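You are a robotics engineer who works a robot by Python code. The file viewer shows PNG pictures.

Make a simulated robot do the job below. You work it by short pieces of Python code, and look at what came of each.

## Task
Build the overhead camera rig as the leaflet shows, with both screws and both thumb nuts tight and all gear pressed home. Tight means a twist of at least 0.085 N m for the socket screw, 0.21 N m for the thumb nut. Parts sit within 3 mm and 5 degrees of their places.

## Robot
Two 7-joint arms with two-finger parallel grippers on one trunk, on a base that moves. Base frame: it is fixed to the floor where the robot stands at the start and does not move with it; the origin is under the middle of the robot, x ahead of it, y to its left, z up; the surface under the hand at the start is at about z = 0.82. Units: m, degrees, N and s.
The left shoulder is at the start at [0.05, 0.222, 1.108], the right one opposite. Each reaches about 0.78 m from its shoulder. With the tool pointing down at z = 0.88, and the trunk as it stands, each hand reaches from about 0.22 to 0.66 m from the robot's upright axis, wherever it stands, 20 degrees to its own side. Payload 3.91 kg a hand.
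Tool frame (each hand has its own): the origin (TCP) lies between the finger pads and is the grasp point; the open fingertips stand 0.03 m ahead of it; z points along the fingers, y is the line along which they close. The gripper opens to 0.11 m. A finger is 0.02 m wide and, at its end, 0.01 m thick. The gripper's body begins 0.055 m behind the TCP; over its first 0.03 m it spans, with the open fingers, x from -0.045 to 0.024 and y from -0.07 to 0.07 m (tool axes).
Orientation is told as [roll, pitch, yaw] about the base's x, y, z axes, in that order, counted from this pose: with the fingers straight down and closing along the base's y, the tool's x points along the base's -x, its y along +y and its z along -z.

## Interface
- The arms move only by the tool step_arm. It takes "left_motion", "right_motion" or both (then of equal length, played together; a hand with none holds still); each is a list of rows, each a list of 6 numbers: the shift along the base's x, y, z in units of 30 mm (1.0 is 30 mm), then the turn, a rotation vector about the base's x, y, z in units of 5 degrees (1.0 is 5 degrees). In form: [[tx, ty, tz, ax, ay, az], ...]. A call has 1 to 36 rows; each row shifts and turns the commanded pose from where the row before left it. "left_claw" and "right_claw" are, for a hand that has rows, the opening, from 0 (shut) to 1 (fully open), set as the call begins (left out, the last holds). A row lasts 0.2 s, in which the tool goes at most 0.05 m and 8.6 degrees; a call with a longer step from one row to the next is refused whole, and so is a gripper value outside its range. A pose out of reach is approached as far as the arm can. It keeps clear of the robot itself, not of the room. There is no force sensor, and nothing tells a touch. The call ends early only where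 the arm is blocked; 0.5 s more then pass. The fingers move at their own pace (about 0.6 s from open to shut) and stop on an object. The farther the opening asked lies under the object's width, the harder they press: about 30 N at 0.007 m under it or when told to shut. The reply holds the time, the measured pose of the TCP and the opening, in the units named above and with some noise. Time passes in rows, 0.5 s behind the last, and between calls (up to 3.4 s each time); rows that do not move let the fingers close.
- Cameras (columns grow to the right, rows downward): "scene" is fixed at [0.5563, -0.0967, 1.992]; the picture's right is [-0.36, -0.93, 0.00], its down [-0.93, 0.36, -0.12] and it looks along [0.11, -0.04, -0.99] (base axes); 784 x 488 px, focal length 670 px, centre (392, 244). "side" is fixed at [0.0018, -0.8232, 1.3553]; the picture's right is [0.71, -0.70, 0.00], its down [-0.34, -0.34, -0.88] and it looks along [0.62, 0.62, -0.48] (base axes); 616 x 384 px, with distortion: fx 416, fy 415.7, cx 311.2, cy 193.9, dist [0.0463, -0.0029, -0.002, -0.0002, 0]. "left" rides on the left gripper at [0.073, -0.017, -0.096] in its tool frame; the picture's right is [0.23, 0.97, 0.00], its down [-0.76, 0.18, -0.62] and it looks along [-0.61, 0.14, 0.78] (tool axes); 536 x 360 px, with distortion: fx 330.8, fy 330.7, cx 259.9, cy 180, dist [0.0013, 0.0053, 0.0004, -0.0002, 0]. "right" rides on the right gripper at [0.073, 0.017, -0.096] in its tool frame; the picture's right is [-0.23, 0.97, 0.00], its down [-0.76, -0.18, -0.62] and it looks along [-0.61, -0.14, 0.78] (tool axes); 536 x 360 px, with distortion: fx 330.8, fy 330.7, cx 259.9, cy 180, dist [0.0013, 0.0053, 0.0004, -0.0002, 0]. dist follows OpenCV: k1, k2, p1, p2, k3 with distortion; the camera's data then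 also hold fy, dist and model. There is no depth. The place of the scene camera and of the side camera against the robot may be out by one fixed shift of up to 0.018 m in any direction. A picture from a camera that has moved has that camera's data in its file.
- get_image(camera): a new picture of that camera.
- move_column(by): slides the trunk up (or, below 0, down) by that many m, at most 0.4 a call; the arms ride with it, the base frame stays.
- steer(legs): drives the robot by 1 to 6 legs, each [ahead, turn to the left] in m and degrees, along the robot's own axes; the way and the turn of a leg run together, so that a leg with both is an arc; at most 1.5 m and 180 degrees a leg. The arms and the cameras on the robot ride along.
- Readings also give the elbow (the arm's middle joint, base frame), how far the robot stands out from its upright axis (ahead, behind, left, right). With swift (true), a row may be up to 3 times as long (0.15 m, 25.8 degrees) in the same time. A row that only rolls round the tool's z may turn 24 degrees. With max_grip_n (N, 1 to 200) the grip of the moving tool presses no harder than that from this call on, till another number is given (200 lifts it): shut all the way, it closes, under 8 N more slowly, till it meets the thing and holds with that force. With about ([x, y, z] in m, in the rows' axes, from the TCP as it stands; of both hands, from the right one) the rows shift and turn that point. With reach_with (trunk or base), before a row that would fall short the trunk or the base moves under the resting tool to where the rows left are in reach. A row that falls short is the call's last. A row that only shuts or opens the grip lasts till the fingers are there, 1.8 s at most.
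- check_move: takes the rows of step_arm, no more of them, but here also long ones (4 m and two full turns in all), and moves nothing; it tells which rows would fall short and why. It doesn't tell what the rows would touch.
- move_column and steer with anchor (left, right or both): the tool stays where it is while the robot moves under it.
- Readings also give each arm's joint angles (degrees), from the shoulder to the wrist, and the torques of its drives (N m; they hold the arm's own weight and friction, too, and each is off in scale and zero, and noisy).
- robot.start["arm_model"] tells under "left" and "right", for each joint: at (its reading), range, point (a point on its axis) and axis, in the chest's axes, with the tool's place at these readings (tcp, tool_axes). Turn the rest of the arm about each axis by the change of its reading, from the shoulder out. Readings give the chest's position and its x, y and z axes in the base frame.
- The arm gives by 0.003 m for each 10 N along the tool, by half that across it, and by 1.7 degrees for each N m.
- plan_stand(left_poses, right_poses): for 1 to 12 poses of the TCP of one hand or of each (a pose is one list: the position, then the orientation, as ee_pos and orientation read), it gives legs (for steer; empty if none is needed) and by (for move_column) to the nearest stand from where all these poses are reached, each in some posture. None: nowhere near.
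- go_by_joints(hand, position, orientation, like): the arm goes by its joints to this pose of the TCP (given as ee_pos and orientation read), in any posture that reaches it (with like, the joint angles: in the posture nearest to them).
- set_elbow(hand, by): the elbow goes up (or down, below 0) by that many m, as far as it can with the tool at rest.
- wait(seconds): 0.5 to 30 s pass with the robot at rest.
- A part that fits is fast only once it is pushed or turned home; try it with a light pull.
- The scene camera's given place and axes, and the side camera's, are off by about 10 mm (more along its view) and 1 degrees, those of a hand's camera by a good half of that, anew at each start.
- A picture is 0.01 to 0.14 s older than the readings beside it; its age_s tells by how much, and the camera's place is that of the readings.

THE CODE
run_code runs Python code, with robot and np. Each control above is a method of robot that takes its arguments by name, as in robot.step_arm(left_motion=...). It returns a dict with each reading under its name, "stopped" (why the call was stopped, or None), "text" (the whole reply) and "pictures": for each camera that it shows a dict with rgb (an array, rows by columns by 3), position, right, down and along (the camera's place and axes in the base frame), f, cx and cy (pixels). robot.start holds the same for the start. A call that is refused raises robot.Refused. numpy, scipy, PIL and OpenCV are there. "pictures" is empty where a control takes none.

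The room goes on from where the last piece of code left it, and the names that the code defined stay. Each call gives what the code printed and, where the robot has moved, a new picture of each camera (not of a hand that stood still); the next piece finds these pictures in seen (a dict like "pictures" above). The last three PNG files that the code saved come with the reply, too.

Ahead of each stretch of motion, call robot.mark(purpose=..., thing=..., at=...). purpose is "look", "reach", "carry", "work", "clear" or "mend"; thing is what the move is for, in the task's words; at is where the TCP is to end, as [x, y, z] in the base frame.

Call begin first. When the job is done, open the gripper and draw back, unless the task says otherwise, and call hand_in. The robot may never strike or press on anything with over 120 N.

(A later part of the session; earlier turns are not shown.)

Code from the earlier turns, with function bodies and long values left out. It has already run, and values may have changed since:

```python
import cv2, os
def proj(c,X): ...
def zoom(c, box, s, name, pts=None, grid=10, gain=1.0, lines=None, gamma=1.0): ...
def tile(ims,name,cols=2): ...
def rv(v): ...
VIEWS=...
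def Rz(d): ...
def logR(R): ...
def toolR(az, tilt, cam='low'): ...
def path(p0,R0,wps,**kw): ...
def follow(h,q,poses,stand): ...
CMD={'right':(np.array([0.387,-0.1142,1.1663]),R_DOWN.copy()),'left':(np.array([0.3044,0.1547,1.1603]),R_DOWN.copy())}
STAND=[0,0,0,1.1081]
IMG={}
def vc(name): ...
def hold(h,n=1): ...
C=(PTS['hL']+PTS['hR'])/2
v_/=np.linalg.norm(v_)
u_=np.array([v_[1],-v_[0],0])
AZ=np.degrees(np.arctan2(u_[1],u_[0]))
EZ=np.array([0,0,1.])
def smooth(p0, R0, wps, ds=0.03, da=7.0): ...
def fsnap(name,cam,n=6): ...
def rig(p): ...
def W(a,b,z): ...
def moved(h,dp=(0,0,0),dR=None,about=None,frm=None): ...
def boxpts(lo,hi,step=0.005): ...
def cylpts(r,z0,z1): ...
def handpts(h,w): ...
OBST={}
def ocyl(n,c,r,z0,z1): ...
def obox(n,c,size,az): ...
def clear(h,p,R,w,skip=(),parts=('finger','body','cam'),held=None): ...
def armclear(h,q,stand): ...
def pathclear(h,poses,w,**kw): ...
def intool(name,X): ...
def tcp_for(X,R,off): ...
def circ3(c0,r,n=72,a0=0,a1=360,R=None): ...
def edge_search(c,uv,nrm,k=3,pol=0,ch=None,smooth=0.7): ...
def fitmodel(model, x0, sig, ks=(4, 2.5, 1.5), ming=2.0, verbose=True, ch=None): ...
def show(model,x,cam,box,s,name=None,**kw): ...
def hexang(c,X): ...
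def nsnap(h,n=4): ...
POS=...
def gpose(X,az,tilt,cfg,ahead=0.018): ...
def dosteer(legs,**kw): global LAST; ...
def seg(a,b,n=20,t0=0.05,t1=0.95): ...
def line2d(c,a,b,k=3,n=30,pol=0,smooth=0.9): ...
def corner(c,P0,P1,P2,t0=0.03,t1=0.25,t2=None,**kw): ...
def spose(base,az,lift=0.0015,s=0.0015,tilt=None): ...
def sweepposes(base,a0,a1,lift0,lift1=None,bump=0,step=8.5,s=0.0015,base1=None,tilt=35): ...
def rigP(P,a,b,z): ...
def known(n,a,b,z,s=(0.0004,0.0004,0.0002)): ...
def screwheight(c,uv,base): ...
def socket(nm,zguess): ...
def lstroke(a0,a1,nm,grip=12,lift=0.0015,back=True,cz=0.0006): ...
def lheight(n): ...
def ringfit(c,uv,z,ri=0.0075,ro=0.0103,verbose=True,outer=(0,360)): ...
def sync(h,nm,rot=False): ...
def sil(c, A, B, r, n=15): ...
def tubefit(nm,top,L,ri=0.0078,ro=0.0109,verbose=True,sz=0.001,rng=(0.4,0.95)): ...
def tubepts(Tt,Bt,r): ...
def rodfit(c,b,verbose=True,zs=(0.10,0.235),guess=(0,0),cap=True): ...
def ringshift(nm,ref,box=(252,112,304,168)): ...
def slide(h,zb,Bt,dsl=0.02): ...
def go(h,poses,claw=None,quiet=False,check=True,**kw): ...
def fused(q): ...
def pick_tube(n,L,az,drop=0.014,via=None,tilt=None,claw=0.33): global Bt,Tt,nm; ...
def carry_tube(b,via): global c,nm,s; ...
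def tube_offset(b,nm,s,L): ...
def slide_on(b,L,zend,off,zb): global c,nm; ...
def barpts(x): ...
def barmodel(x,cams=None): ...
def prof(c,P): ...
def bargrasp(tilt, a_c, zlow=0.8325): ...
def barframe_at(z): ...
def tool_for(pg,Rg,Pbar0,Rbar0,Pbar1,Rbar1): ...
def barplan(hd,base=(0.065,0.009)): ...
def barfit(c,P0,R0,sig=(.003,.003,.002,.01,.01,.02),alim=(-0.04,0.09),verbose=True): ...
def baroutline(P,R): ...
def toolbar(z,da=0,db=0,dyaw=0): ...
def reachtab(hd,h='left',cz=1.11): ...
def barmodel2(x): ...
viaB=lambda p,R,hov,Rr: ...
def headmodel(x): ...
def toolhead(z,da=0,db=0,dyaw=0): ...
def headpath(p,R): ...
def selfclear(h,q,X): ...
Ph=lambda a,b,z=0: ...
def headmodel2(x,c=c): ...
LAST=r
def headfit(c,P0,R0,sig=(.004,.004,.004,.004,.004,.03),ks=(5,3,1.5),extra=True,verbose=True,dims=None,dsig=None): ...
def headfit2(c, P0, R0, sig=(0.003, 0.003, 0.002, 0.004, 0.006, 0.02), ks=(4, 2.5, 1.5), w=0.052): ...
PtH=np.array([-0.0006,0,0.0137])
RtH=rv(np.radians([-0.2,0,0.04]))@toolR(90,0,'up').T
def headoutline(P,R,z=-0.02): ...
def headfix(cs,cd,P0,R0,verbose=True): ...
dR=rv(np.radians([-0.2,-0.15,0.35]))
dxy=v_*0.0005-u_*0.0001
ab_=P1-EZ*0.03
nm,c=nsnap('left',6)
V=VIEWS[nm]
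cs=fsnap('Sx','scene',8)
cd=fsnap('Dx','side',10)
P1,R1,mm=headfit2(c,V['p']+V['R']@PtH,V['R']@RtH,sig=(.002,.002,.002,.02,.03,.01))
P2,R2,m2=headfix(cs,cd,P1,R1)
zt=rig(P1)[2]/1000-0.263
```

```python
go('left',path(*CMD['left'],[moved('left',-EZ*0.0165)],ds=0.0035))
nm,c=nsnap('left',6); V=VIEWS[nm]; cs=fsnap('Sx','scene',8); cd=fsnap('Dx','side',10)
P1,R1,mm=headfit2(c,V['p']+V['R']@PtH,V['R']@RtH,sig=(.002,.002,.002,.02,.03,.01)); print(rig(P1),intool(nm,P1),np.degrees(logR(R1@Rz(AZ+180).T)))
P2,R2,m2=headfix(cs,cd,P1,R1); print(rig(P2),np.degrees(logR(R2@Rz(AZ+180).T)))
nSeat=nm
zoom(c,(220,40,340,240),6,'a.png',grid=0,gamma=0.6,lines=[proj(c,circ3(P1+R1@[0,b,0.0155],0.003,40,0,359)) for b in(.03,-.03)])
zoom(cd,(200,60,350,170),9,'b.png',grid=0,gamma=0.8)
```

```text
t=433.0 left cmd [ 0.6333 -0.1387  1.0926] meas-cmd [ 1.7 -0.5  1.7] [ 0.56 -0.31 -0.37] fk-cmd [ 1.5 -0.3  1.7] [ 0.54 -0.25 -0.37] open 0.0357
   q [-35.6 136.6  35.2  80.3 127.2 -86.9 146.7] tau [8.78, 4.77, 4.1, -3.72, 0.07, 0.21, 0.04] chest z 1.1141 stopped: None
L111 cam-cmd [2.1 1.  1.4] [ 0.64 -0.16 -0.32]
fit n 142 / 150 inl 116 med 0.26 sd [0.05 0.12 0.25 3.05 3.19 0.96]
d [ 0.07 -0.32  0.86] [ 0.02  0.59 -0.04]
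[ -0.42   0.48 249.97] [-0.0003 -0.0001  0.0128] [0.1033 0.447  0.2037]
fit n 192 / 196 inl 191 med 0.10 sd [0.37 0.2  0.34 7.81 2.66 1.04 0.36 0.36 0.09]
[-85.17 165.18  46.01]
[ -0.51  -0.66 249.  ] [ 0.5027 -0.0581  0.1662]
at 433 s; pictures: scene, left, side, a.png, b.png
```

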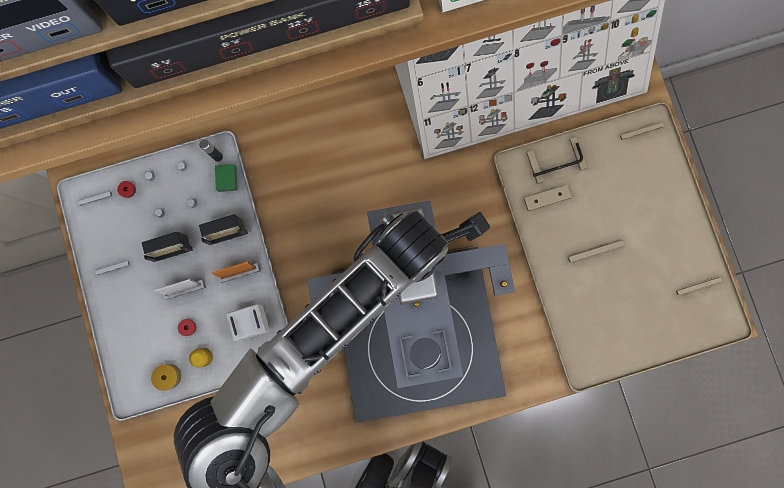

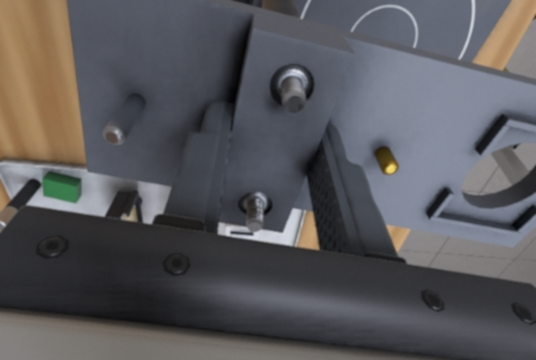

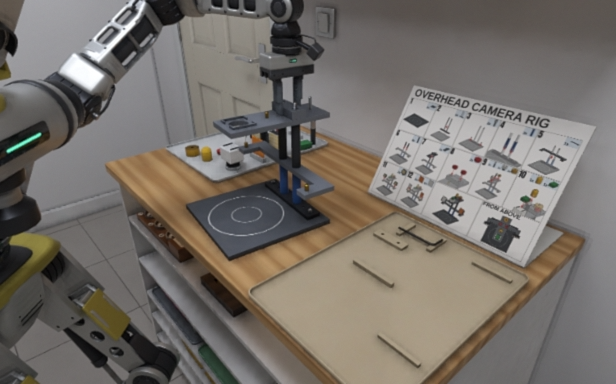

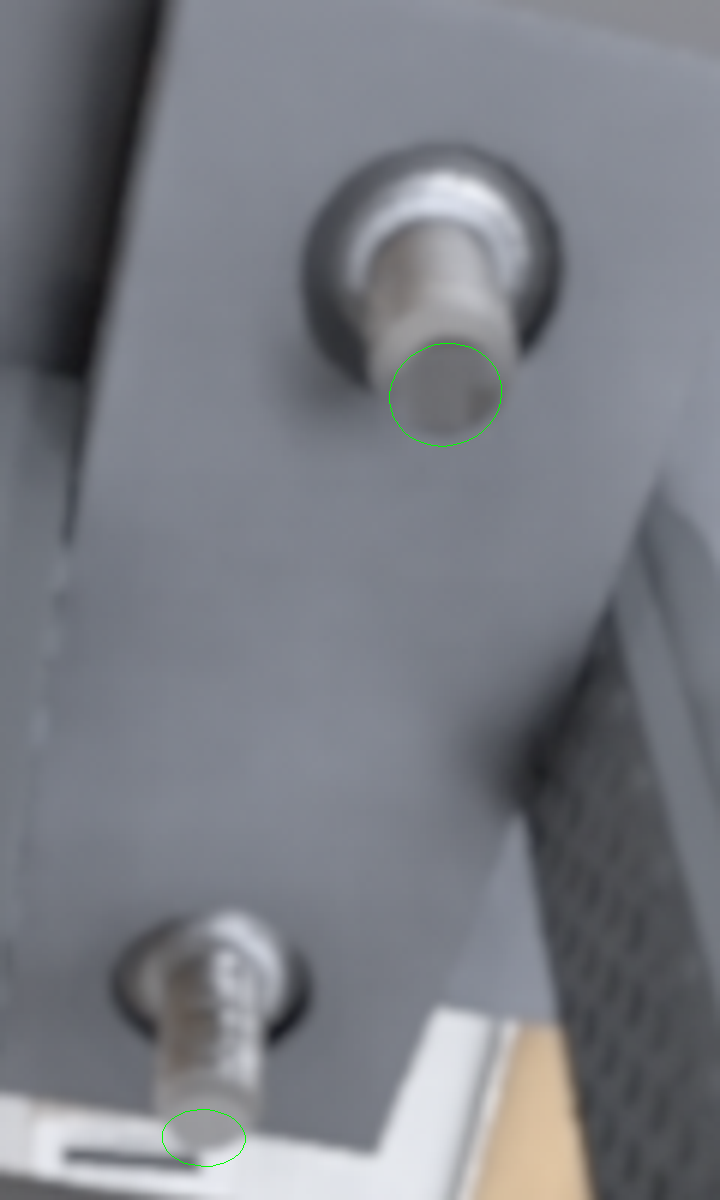

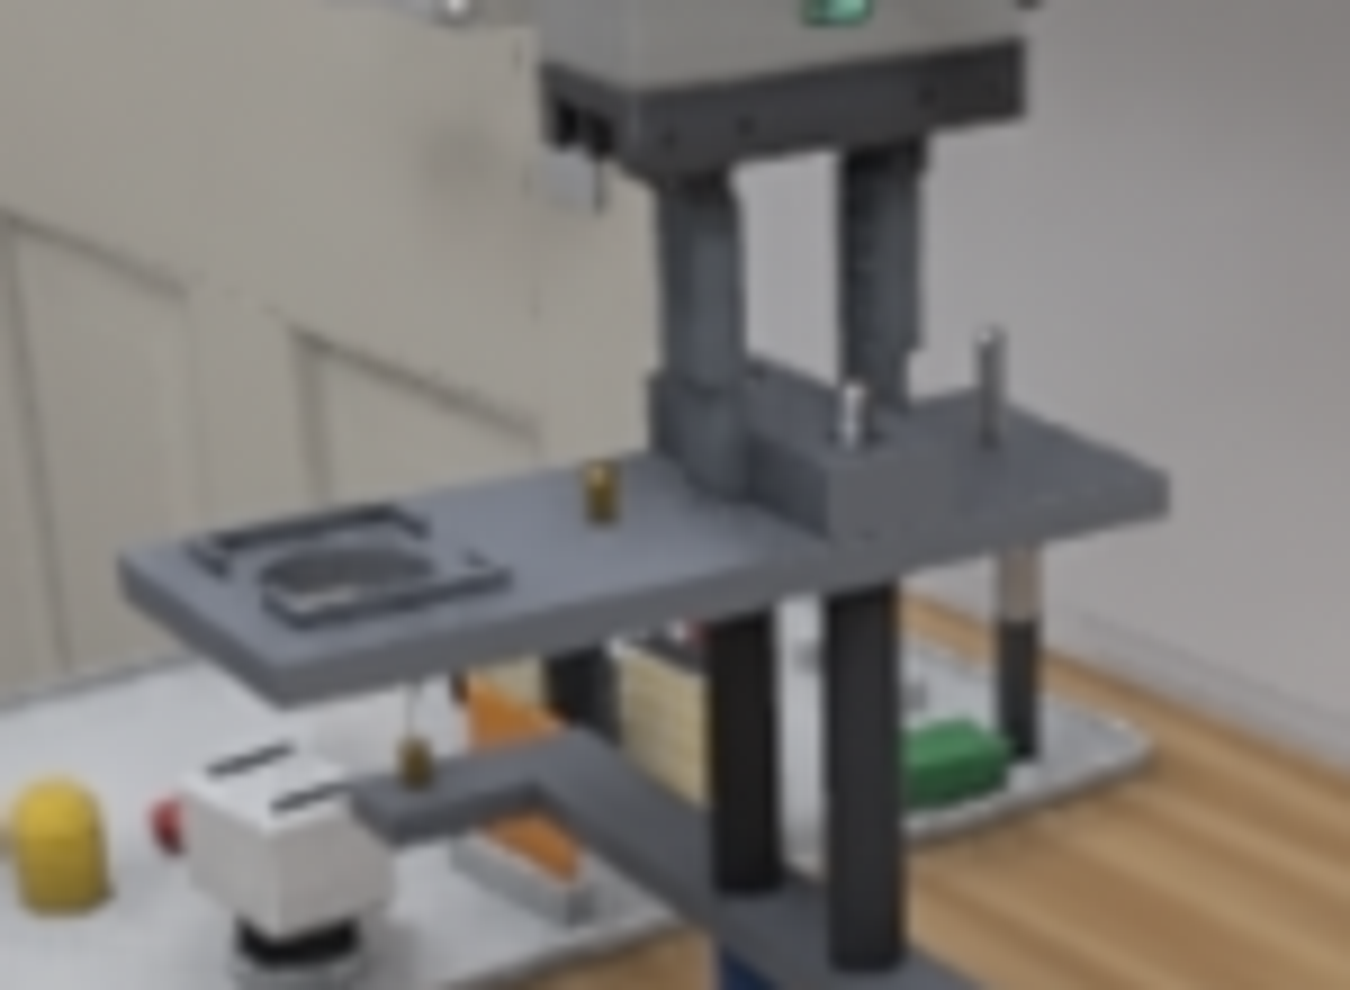

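```python
HZ=0.249
ims=[]
for n_,k in(('L97','nut2'),('L91','nut2'),('L104','nut2'),('L89','nut1')):
    c_=vc(n_); uv=proj(c_,POS[k])[0]; ims.append(zoom(c_,(uv[0]-40,uv[1]-35,uv[0]+40,uv[1]+45),9,None,grid=0,gamma=0.7,pts=proj(c_,[POS[k]]),lines=[proj(c_,circ3(POS[k]-EZ*z,0.014,40,0,359)) for z in(0.015,)]))
tile(ims,'a.png')
```

```text
at 433 s; pictures: a.png
```

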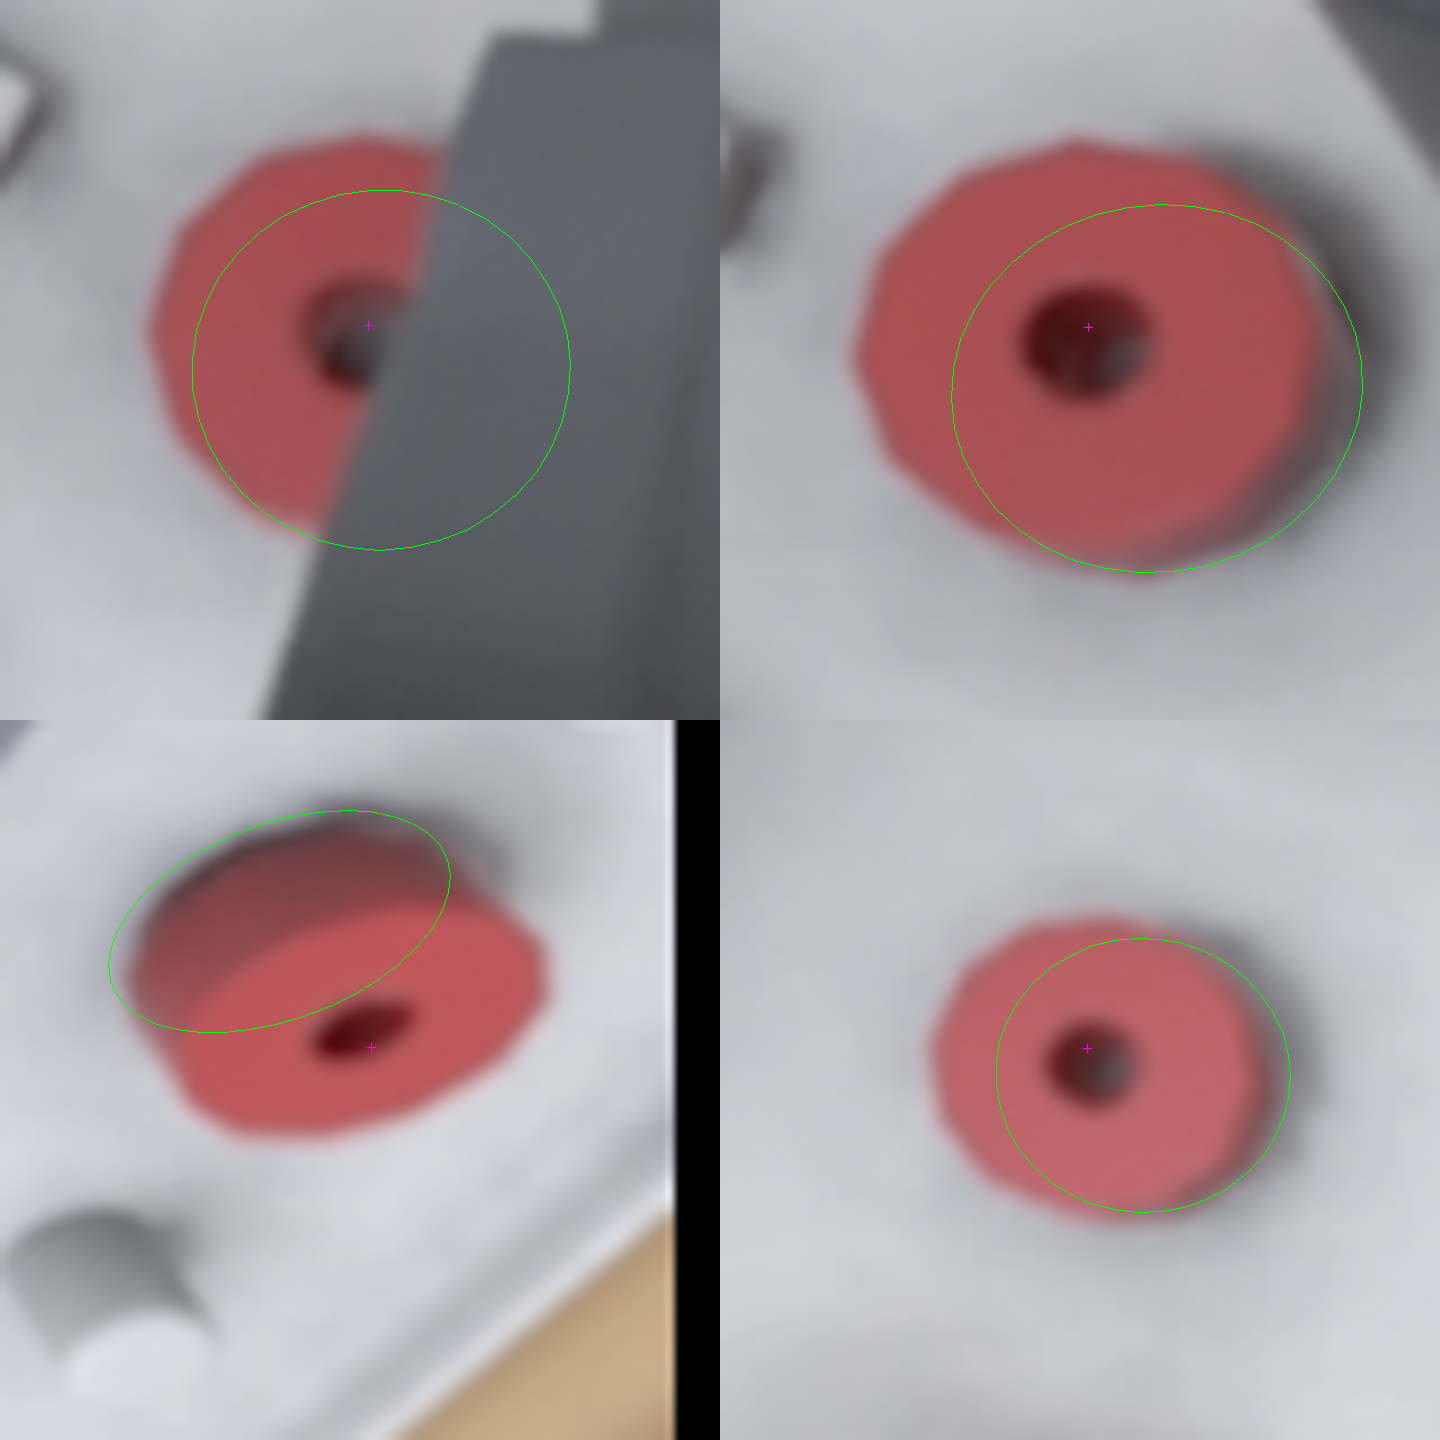

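```python
def gon(X,r,ph,n=12,k=4,idx=None):
    # r across flats/2; ph (rad) direction of one flat's normal
    out=[]
    for i in (range(n) if idx is None else idx):
        a=ph+2*np.pi*i/n; nn=np.array([np.cos(a),np.sin(a),0]); t=np.array([-nn[1],nn[0],0])*r*np.tan(np.pi/n)
        out.append(seg(X+nn*r-t,X+nn*r+t,k,0.15,0.85))
    return out
def farflats(c,X,ph,n=12,lim=0.0,sign=-1):
    w=c['position']-X; w[2]=0; w/=np.linalg.norm(w); return [i for i in range(n) if sign*np.dot(w[:2],[np.cos(ph+2*np.pi*i/n),np.sin(ph+2*np.pi*i/n)])>lim]
def nutfit(cams,X0,ph0=None,r=0.014,sz=0.003,sr=0.0005,ks=(3,2,1.5),bottom=True,verbose=True):
    best=None
    for ph in (np.radians([0,7.5,15,22.5]) if ph0 is None else [ph0]):
        def m(x):
            o=[]
            for c_ in cams:
                X=x[:3]; o+=[(c_,e,0) for e in gon(X,x[3],x[4],idx=farflats(c_,np.array(X0),ph,lim=-0.3))]+[(c_,circ3(X,x[5],24),0)]
                if bottom: o+=[(c_,e,0) for e in gon(X-EZ*x[6],x[3],x[4],idx=farflats(c_,np.array(X0),ph,lim=0.3,sign=1))]
            return o
        x=fitmodel(m,[*X0,r,ph,0.0042,0.012],[.003,.003,sz,sr,.2,.0005,.002],ks=ks,ming=1.0,verbose=False)
        e=0
        for cam,P,pol in m(x):
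            uv=proj(cam,P); t=np.gradient(uv,axis=0); t/=np.linalg.norm(t,axis=1,keepdims=True); off,g=edge_search(cam,uv,np.c_[t[:,1],-t[:,0]],1.5,0); e+=np.minimum(np.abs(off),0.6).sum()
        if best is None or e<best[0]: best=(e,x,m)
    e,x,m=best
    if verbose: print('nut',np.round(x[:3],4),'r %.2f ph %.1f hole %.2f h %.2f'%(x[3]*1e3,np.degrees(x[4])%30,x[5]*1e3,x[6]*1e3),round(e,1))
    return x,m
x,m=nutfit([vc('L91'),vc('L104'),vc('L90'),vc('L96')],[0.9636,0.2688,0.8365]); NUT2=x
ims=[]
for cam in [m(x)[0][0],m(x)[-1][0]]:
    uv=proj(cam,x[:3])[0]; ims.append(show(m,x,cam,(uv[0]-40,uv[1]-35,uv[0]+40,uv[1]+45),8,None,grid=0,gamma=0.7))
x,m=nutfit([vc('L89'),cs],[0.6938,0.2492,0.8365],bottom=False,sz=0.001); NUT1=x
for cam in [m(x)[0][0],m(x)[-1][0]]:
    uv=proj(cam,x[:3])[0]; ims.append(show(m,x,cam,(uv[0]-40,uv[1]-35,uv[0]+40,uv[1]+45),8,None,grid=0,gamma=0.7))
tile(ims,'a.png')
```

```text
nut [0.9633 0.2692 0.8377] r 14.17 ph 7.3 hole 3.98 h 11.10 92.2
nut [0.6934 0.2495 0.8363] r 14.47 ph 22.1 hole 4.09 h 12.00 31.1
at 433 s; pictures: a.png
```

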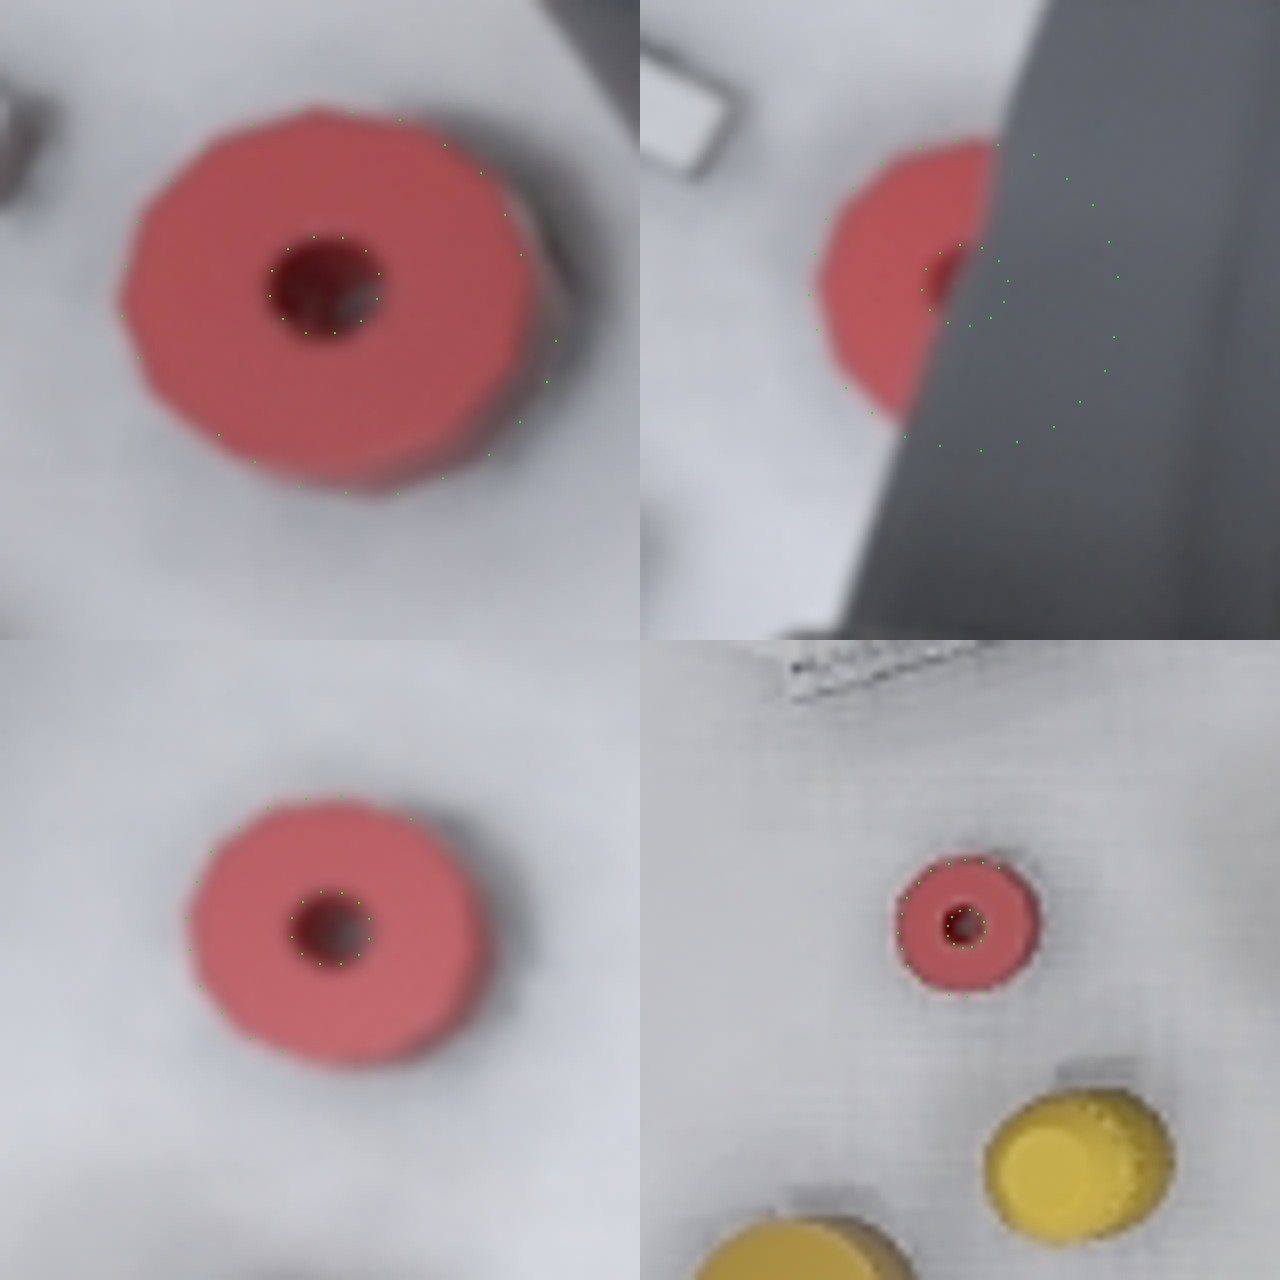

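```python
obox('headplate',W(-0.04,0,HZ-0.025),(0.25,0.092,0.010),AZ); obox('headblock',W(0,0,HZ-0.01),(0.036,0.092,0.02),AZ)
ocyl('headpin',W(0.061,0,0),0.004,C[2]+HZ-0.02,C[2]+HZ+0.010); ocyl('headstud',W(-0.057,0,0),0.005,C[2]+HZ-0.02,C[2]+HZ-0.008); obox('pocket',W(-0.126,0,HZ-0.018),(0.056,0.064,0.006),AZ)
p,R=CMD['left']; X1=np.array([0.6934,0.2495,0.8363]); Rn=toolR(262,0,'up'); pn=X1+EZ*(0.030-0.0100)
robot.mark(purpose='clear',thing='head plate',at=[float(v) for v in p+EZ*0.045])
go('left',[moved('left',EZ*0.002)],claw=0.40)
p,R=CMD['left']
ps=smooth(p,R,[(p+EZ*0.022,R),(p+EZ*0.046+v_*0.012,R),(p+EZ*0.04+v_*0.12,Rn),(np.array([0.69,0.20,0.98]),Rn),(pn+EZ*0.03,Rn)],ds=0.035)
print(len(ps),[clear('left',pp,RR,0.044)[0] for pp,RR in ps],clear('left',pn,Rn,0.044,skip=('nut1','trayL','table')))
Q,E=follow('left',np.array(LAST['left_joint angles']),ps,STAND); print(E.max(),np.round(Q[-1]),min(armclear('left',q,STAND)[0] for q in Q))
assert pathclear('left',ps[1:],0.044)[0][0]>0.0035
robot.mark(purpose='reach',thing='thumb nut',at=[float(v) for v in pn])
go('left',ps)
nm,c=nsnap('left',5); sync('left',nm,rot=True)
x,m=nutfit([c],X1,r=0.0145,sz=0.0005,sr=0.0002)
uv=proj(c,x[:3])[0]; show(m,x,c,(uv[0]-60,uv[1]-55,uv[0]+60,uv[1]+55),8,'a.png',grid=0,gamma=0.7)
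```

```text
t=433.7 left cmd [ 0.6333 -0.1387  1.0946] meas-cmd [ 1.7 -0.3 -0.3] [ 0.31 -0.06 -0.37] fk-cmd [ 1.2  0.  -1. ] [ 0.2  -0.05 -0.35] open 0.0434
   q [-35.5 136.3  35.2  80.5 127.3 -86.7 146.7] tau [10.59, 4.41, 5.15, -4.54, -0.06, 0.08, -0.03] chest z 1.1139 stopped: None
16 [0.0192, 0.0203, 0.0253, 0.0472, 0.0755, 0.0842, 0.0817, 0.0796, 0.0818, 0.0907, 0.1055, 0.0827, 0.0607, 0.0402, 0.0181, 0.0067] (0.0002, 'finger', 'yellow')
0.00011466883887946845 [ 43. 114. -72.  88. 110. -65. 106.] 0.0866
t=437.4 left cmd [0.6934 0.2495 0.8863] meas-cmd [0.8 0.3 0.4] [ 0.16 -0.33 -0.3 ] fk-cmd [ 1.1  0.9 -1.8] [ 0.29 -0.23 -0.29] open 0.0434
   q [ 42.7 113.9 -72.3  88.2 109.7 -64.8 105.5] tau [1.16, 9.91, 5.53, -2.45, -0.23, -0.01, 0.01] chest z 1.1105 stopped: None
L112 cam-cmd [2.1 1.2 0.2] [ 0.15 -0.14 -0.3 ]
nut [0.6936 0.2504 0.8363] r 14.55 ph 23.1 hole 4.28 h 9.49 7.0
at 437 s; pictures: scene, left, side, a.png
```

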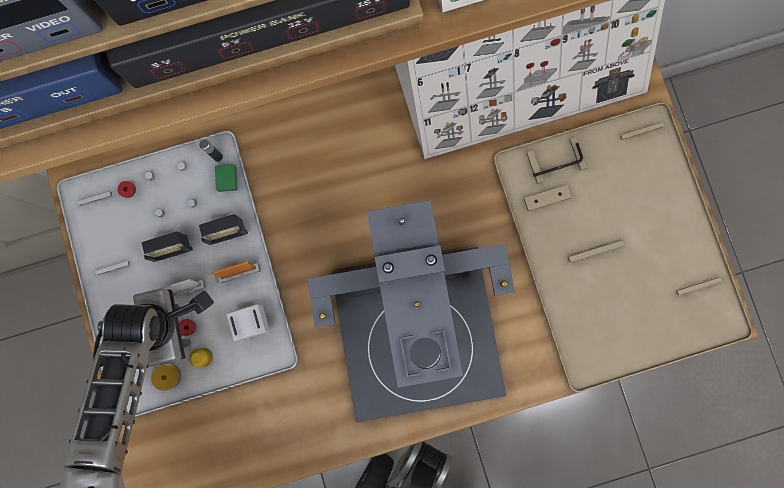

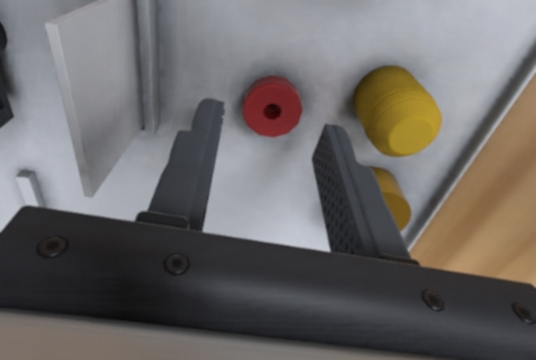

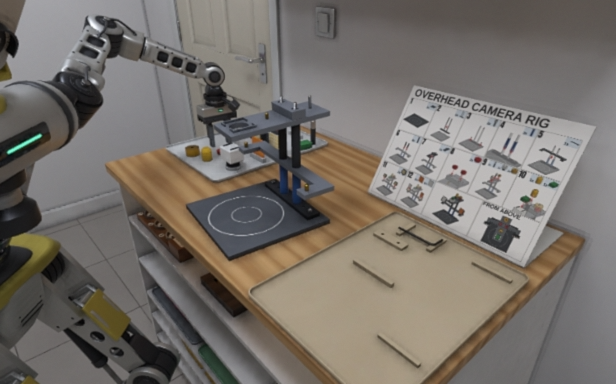

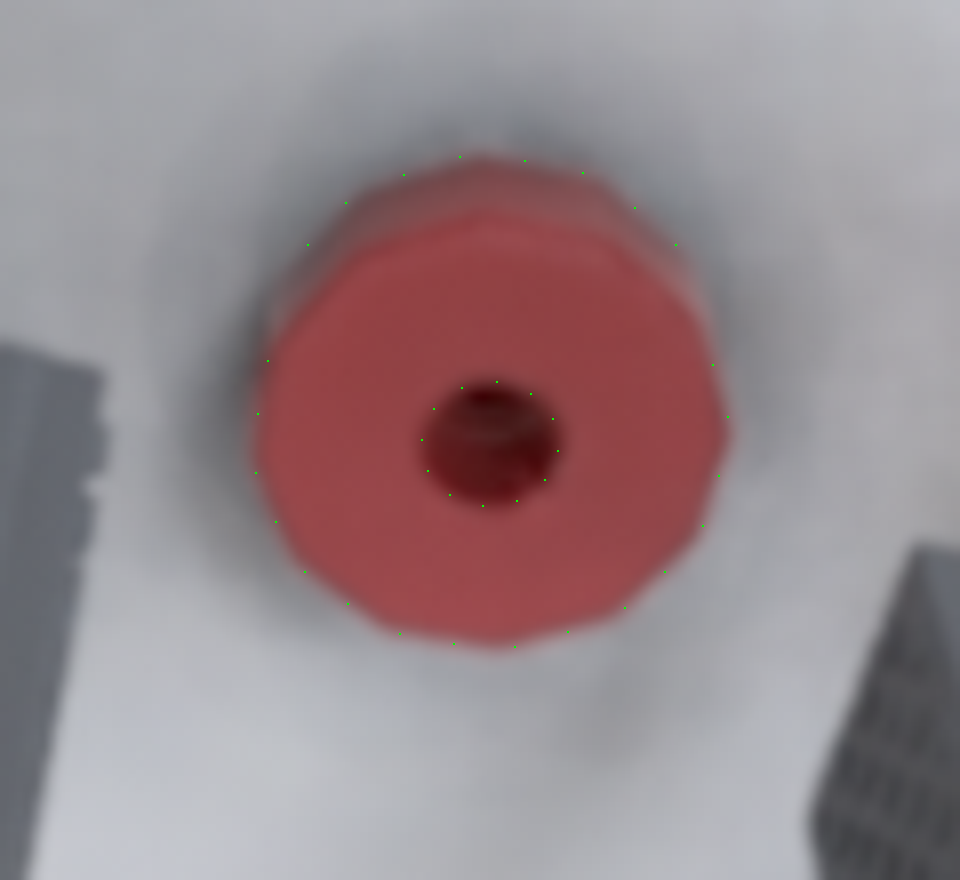

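```python
X1=x[:3].copy(); ph1=x[4]; az1=np.degrees(ph1)%30+240
Rn=toolR(az1,0,'up'); pn=X1+EZ*(0.030-0.0085)
print(az1,clear('left',pn,Rn,0.0355,skip=('nut1','trayL','table')))
go('left',path(*CMD['left'],[(pn+EZ*0.016,Rn,dict(ds=0.005)),(pn,Rn,dict(ds=0.006))]),claw=0.325)
nm,c=nsnap('left',5)
x,m=nutfit([c],X1,ph0=ph1,r=0.0145,sz=0.001,sr=0.0001); Nt=intool(nm,x[:3]); print(Nt)
uv=proj(c,x[:3])[0]; show(m,x,c,(uv[0]-60,uv[1]-55,uv[0]+60,uv[1]+55),8,'a.png',grid=0,gamma=0.7)
```

```text
263.1092009172498 (0.0046, 'finger', 'yellow')
t=438.9 left cmd [0.6936 0.2504 0.8578] meas-cmd [-0.2 -2.4 -0.8] [ 0.09 -0.11 -0.01] fk-cmd [-0.8 -1.3 -1.6] [ 0.03 -0.13 -0.01] open 0.0357
   q [ 42.  111.7 -75.7  87.7 109.7 -60.4 107. ] tau [1.56, 9.89, 5.03, -2.38, -0.08, 0.1, -0.03] chest z 1.1104 stopped: None
L113 cam-cmd [-0.3  0.1 -0.1] [-0.06 -0.14 -0.  ]
nut [0.6935 0.2508 0.8361] r 14.48 ph 22.7 hole 4.24 h 9.38 12.6
[-0.0017 -0.0001  0.0208]
at 439 s; pictures: scene, left, side, a.png
```

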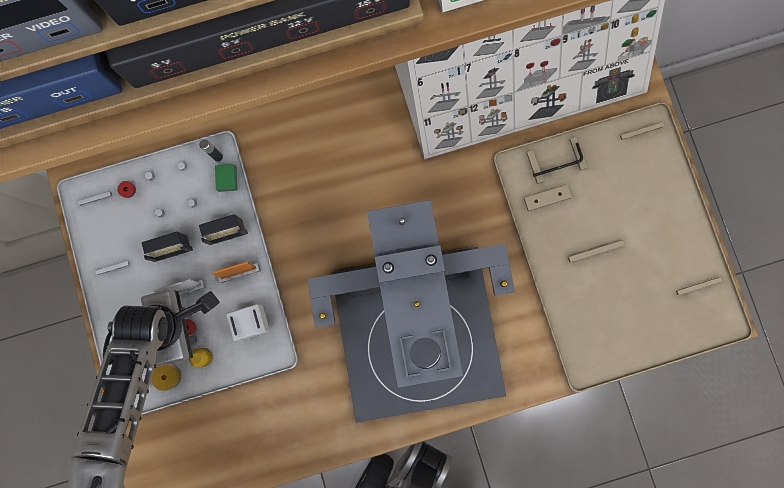

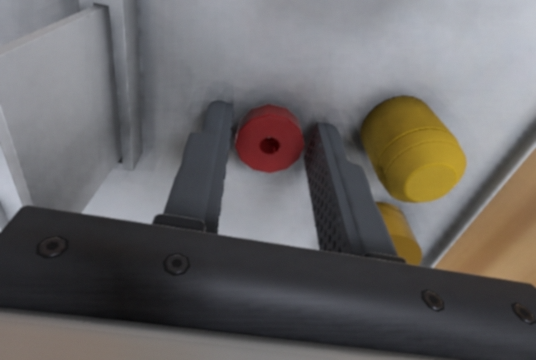

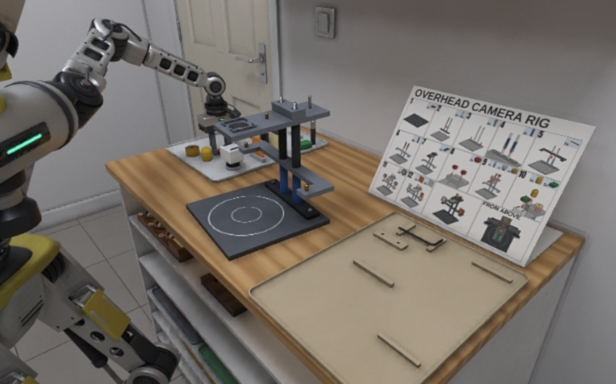

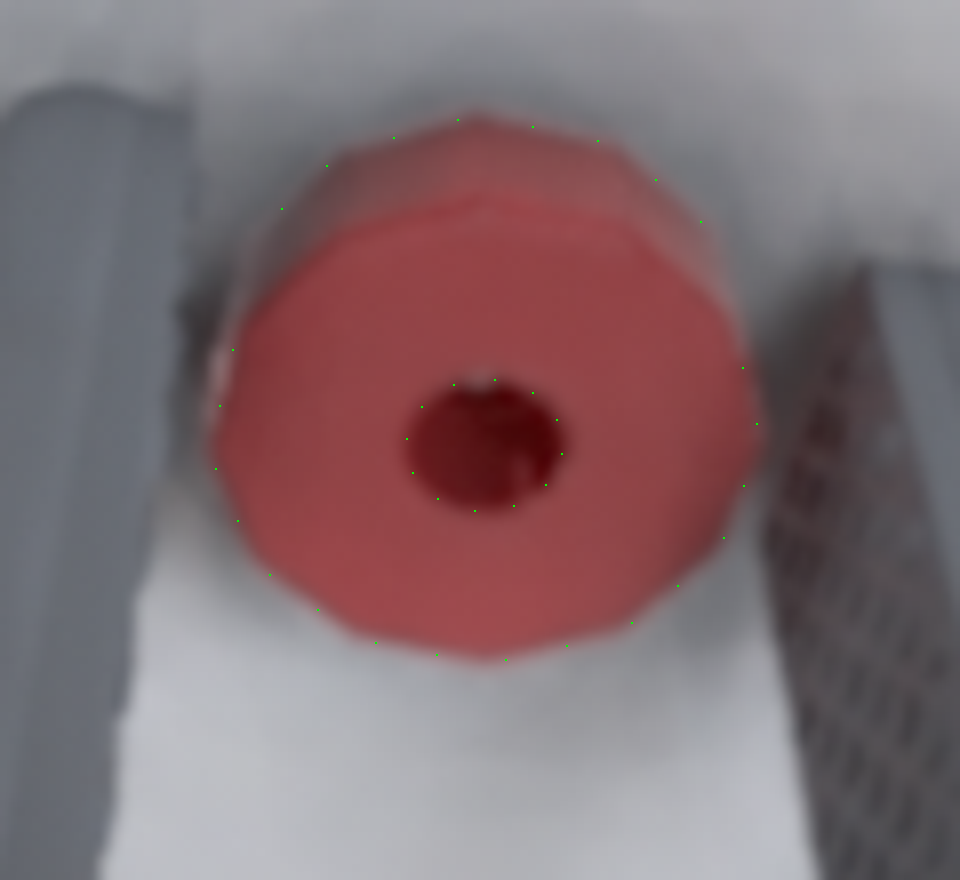

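```python
R=CMD['left'][1]
go('left',[moved('left',R[:,0]*Nt[0])],quiet=True)
go('left',hold('left'),claw=0,max_grip_n=12); assert 0.026<LAST['left_opening']<0.0305
n_=nm; nm,c=nsnap('left',4); sync('left',nm,rot=True); del OBST['nut1']
x,m=nutfit([c],x[:3],ph0=x[4],r=0.0145,sz=0.001,sr=0.0001); Nt=intool(nm,x[:3]); print(Nt)
Nt[1]=0
nutloc=cylpts(0.015,-0.012,0)@np.diag([1,-1,-1.])
def nutpose(b,zt,az,off=None,da=0,db=0):
    R=toolR(az,0,'up'); return tcp_for(W(da,b+db,zt),R,Nt if off is None else off),R
azs=272
hov,Rv=nutpose(-0.03,0.263+0.012+0.010,azs); p,R=CMD['left']
ps=smooth(p,R,[(p+EZ*0.03,R),(p+EZ*0.11+[0,-0.02,0],R),(np.array([0.67,0.08,1.11]),Rz(4)@R),(hov+v_*0.07+EZ*0.012,Rv),(hov,Rv)],ds=0.036)
Q,E=follow('left',np.array(LAST['left_joint angles']),ps,STAND); cl=pathclear('left',ps[1:],0.029,held=Nt+nutloc,skip=('trayL','table')); print(len(ps),E.max(),np.round(Q[-1]),cl)
assert cl[0][0]>0.006
robot.mark(purpose='carry',thing='thumb nut',at=[float(v) for v in nutpose(-0.03,0.272,azs)[0]])
go('left',ps)
nm,c=nsnap('left',6); V=VIEWS[nm]; cd=fsnap('Dx','side',10); Nw=V['p']+V['R']@Nt; print(rig(Nw))
zoom(c,(190,0,350,230),5,'a.png',grid=0,gamma=0.7,pts=proj(c,[W(0,b,z) for b in(.03,-.03) for z in(.263,HZ)]))
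zoom(cd,(265,65,325,125),18,'b.png',grid=5,gamma=0.8,pts=proj(cd,[Nw,Nw-EZ*0.01,W(0,-.03,.263)]))
```

```text
t=440.2 left cmd [0.6938 0.252  0.8578] meas-cmd [-0.6 -2.3  0.3] [ 0.09 -0.11 -0.01] fk-cmd [-0.5 -0.6 -1.8] [ 0.1  -0.11  0.07] open 0.029
   q [ 42.  111.7 -75.9  87.3 109.9 -60.4 106.6] tau [1.84, 9.61, 5.19, -2.6, -0.06, 0.04, -0.02] chest z 1.1104 stopped: None
L114 cam-cmd [-0.6 -0.7  0.8] [ 0.05 -0.08  0.07]
nut [0.693  0.2503 0.8365] r 14.53 ph 23.5 hole 4.28 h 9.37 15.9
[0.0005 0.0002 0.0211]
17 0.0001836907858290241 [-37. 144.  38.  69. 132. -93. 158.] ((0.0127, 'held', 'rodR'), 15)
t=444.7 left cmd [ 0.6295 -0.1678  1.1374] meas-cmd [0.2 0.1 0.4] [ 0.09  0.3  -0.1 ] fk-cmd [-0.2  0.5  0.5] [ 0.16  0.29 -0.07] open 0.029
   q [-37.1 144.2  37.3  69.6 132.7 -92.6 157.7] tau [11.82, 3.3, 4.14, -4.25, -0.16, 0.05, -0.02] chest z 1.1139 stopped: None
L115 cam-cmd [0.1 0.9 1.3] [ 0.03  0.21 -0.04]
[ -0.17 -29.5  285.69]
at 445 s; pictures: scene, left, side, a.png, b.png
```

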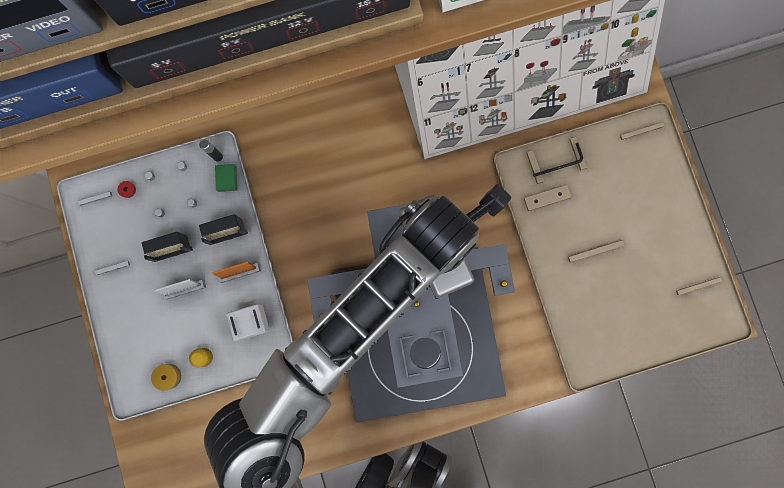

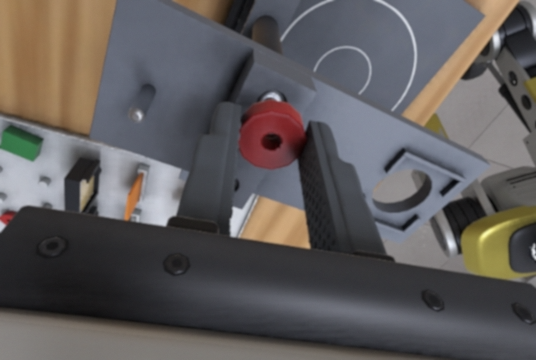

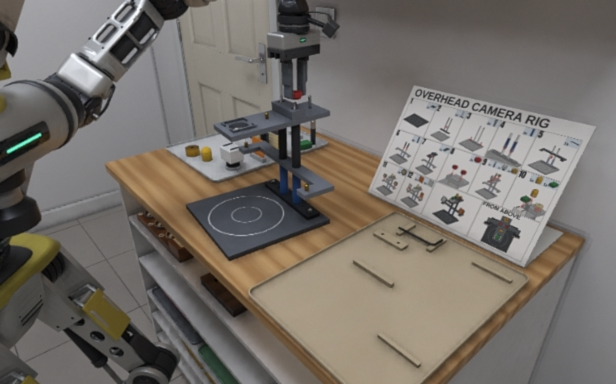

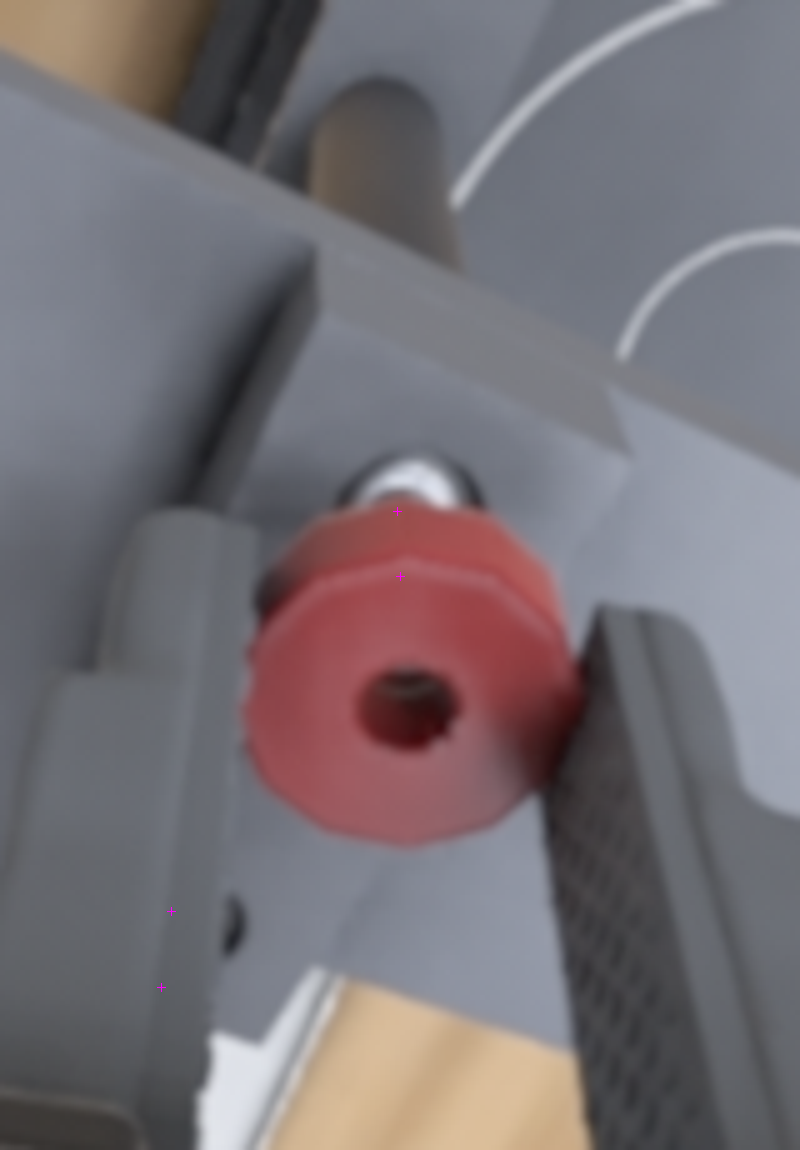

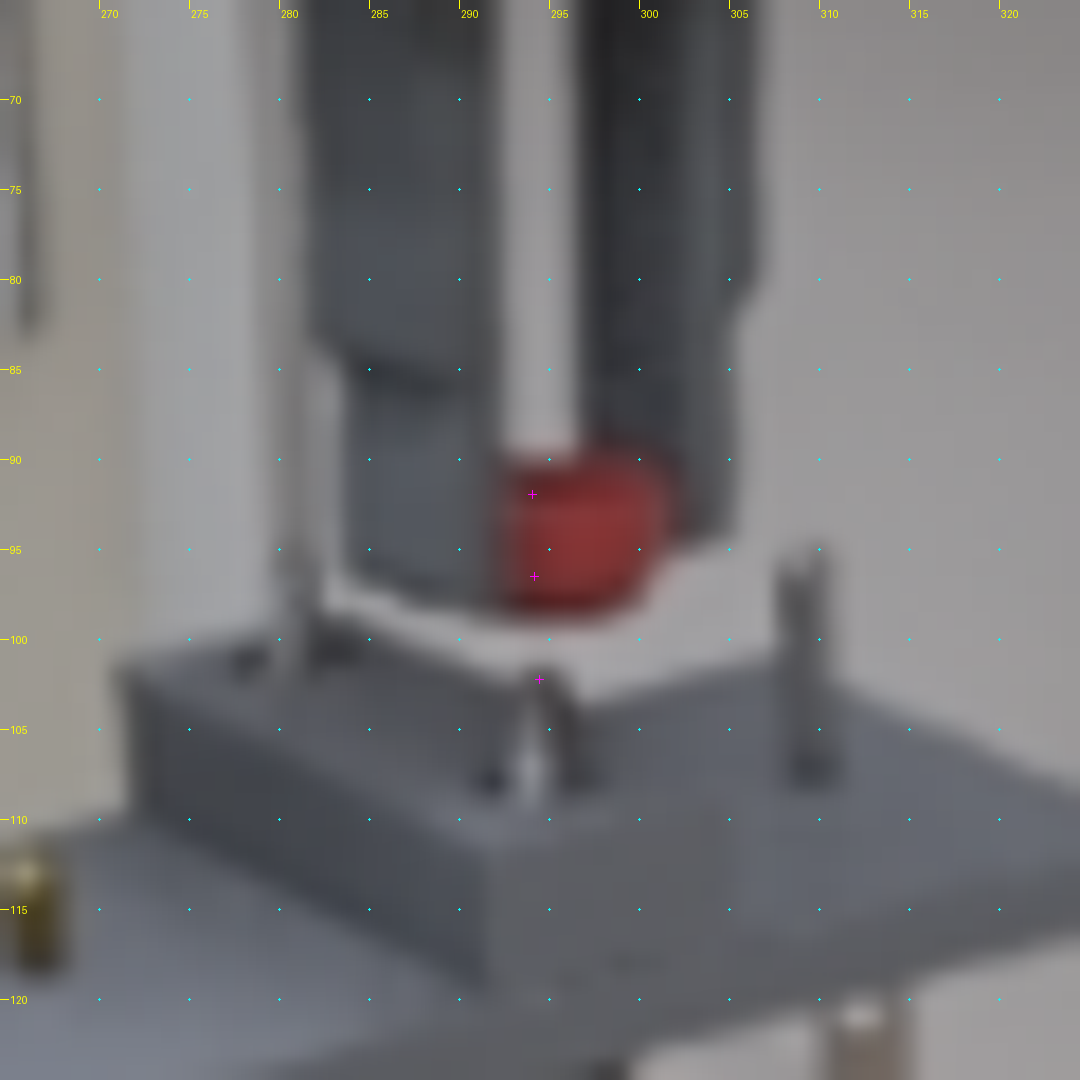

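```python
def headview(nm_,P0=None,R0=None,excl=None,sig=(.002,.002,.002,.003,.003,.01),held=None,ks=(3,2,1.5)):
    # fit the seated head's pose in a hand view, leaving out edges hidden by hand or head
    c_=vc(nm_); V=VIEWS[nm_]; P0=W(0,0,HZ) if P0 is None else P0; R0=Rz(AZ+180) if R0 is None else R0
    f0=lambda a,b,z=0:np.array([a,b,z]); ba,bw,ab,dz,af=0.018,0.046,-0.085,0.020,0.165
    E=[circ3(f0(0,.03),0.0079,40),circ3(f0(0,-.03),0.0079,40),seg(f0(ba,-bw),f0(ba,bw),30),seg(f0(-ba,-bw),f0(-ba,bw),30),seg(f0(-ba,bw),f0(ba,bw),15),seg(f0(-ba,-bw),f0(ba,-bw),15),
       seg(f0(ab,-bw,-dz),f0(ab,bw,-dz),25),seg(f0(af,-bw,-dz),f0(af,bw,-dz),20)]+[seg(f0(a0,s_*bw,-dz),f0(a1,s_*bw,-dz),n) for s_ in(1,-1) for a0,a1,n in((ab,-ba-.004,15),(ba+.004,af,30))]+[circ3(f0(0.125,0,-dz),0.021,40)][:0]
    H=handpts(V['cam'],IMG[nm_]['open']); mask=np.zeros((360,536),np.uint8)
    fing=H['finger']; parts=[fing[fing[:,1]>0],fing[fing[:,1]<0],boxpts([-.045,-.07,-.06],[.024,.07,-.055],0.01)]
    for Xp in parts+([held] if held is not None else []):
        cv2.fillConvexPoly(mask,cv2.convexHull(proj(c_,V['p']+Xp@V['R'].T).clip(-2000,2000).astype(np.int32)),1)
    for Xw in (excl or []): cv2.fillConvexPoly(mask,cv2.convexHull(proj(c_,Xw).clip(-2000,2000).astype(np.int32)),1)
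    for b in(.03,-.03): cv2.fillConvexPoly(mask,cv2.convexHull(proj(c_,cylpts(0.0035,HZ,0.263)+W(0,b,0)).clip(-2000,2000).astype(np.int32)),1)
    mask=cv2.dilate(mask,np.ones((7,7),np.uint8)); mask[(np.mgrid[:360,:536][0]>198+np.mgrid[:360,:536][1]*0.135)]=1
    EE=[]
    for e in E:
        uv=proj(c_,P0+e@R0.T); ok=(uv[:,0]>4)&(uv[:,0]<531)&(uv[:,1]>4)&(uv[:,1]<355); ui=uv.clip(0,[535,359]).astype(int); ok&=mask[ui[:,1],ui[:,0]]==0
        idx=np.where(ok)[0]
        for g in np.split(idx,np.where(np.diff(idx)>1)[0]+1):
            if len(g)>3: EE.append(e[g])
    fr=lambda x:(P0+x[:3],rv(x[3:6])@R0)
    m=lambda x:[(c_,fr(x)[0]+e@fr(x)[1].T,0) for e in EE]
    x=fitmodel(m,np.zeros(6),sig,ks=ks,ming=0.8); P,R=fr(x); print('head in view',rig(P),np.round(np.degrees(logR(R@Rz(AZ+180).T)),2))
    return P,R,(m,x,c_)
P1,R1,mm=headview(nm,held=Nt+nutloc)
Sx=P1+R1@[0,0.03,0]; print(rig(Sx),rig(Nw))
show(*mm,(60,0,536,260),3.2,'a.png',grid=0,gamma=0.7)
```

```text
fit n 136 / 145 inl 131 med 0.14 sd [0.09 0.07 0.14 2.07 1.12 0.81]
head in view [ -1.62   0.29 249.93] [-0.13 -2.31  0.22]
[ -1.5  -29.71 249.76] [ -0.17 -29.5  285.69]
at 445 s; pictures: a.png
```

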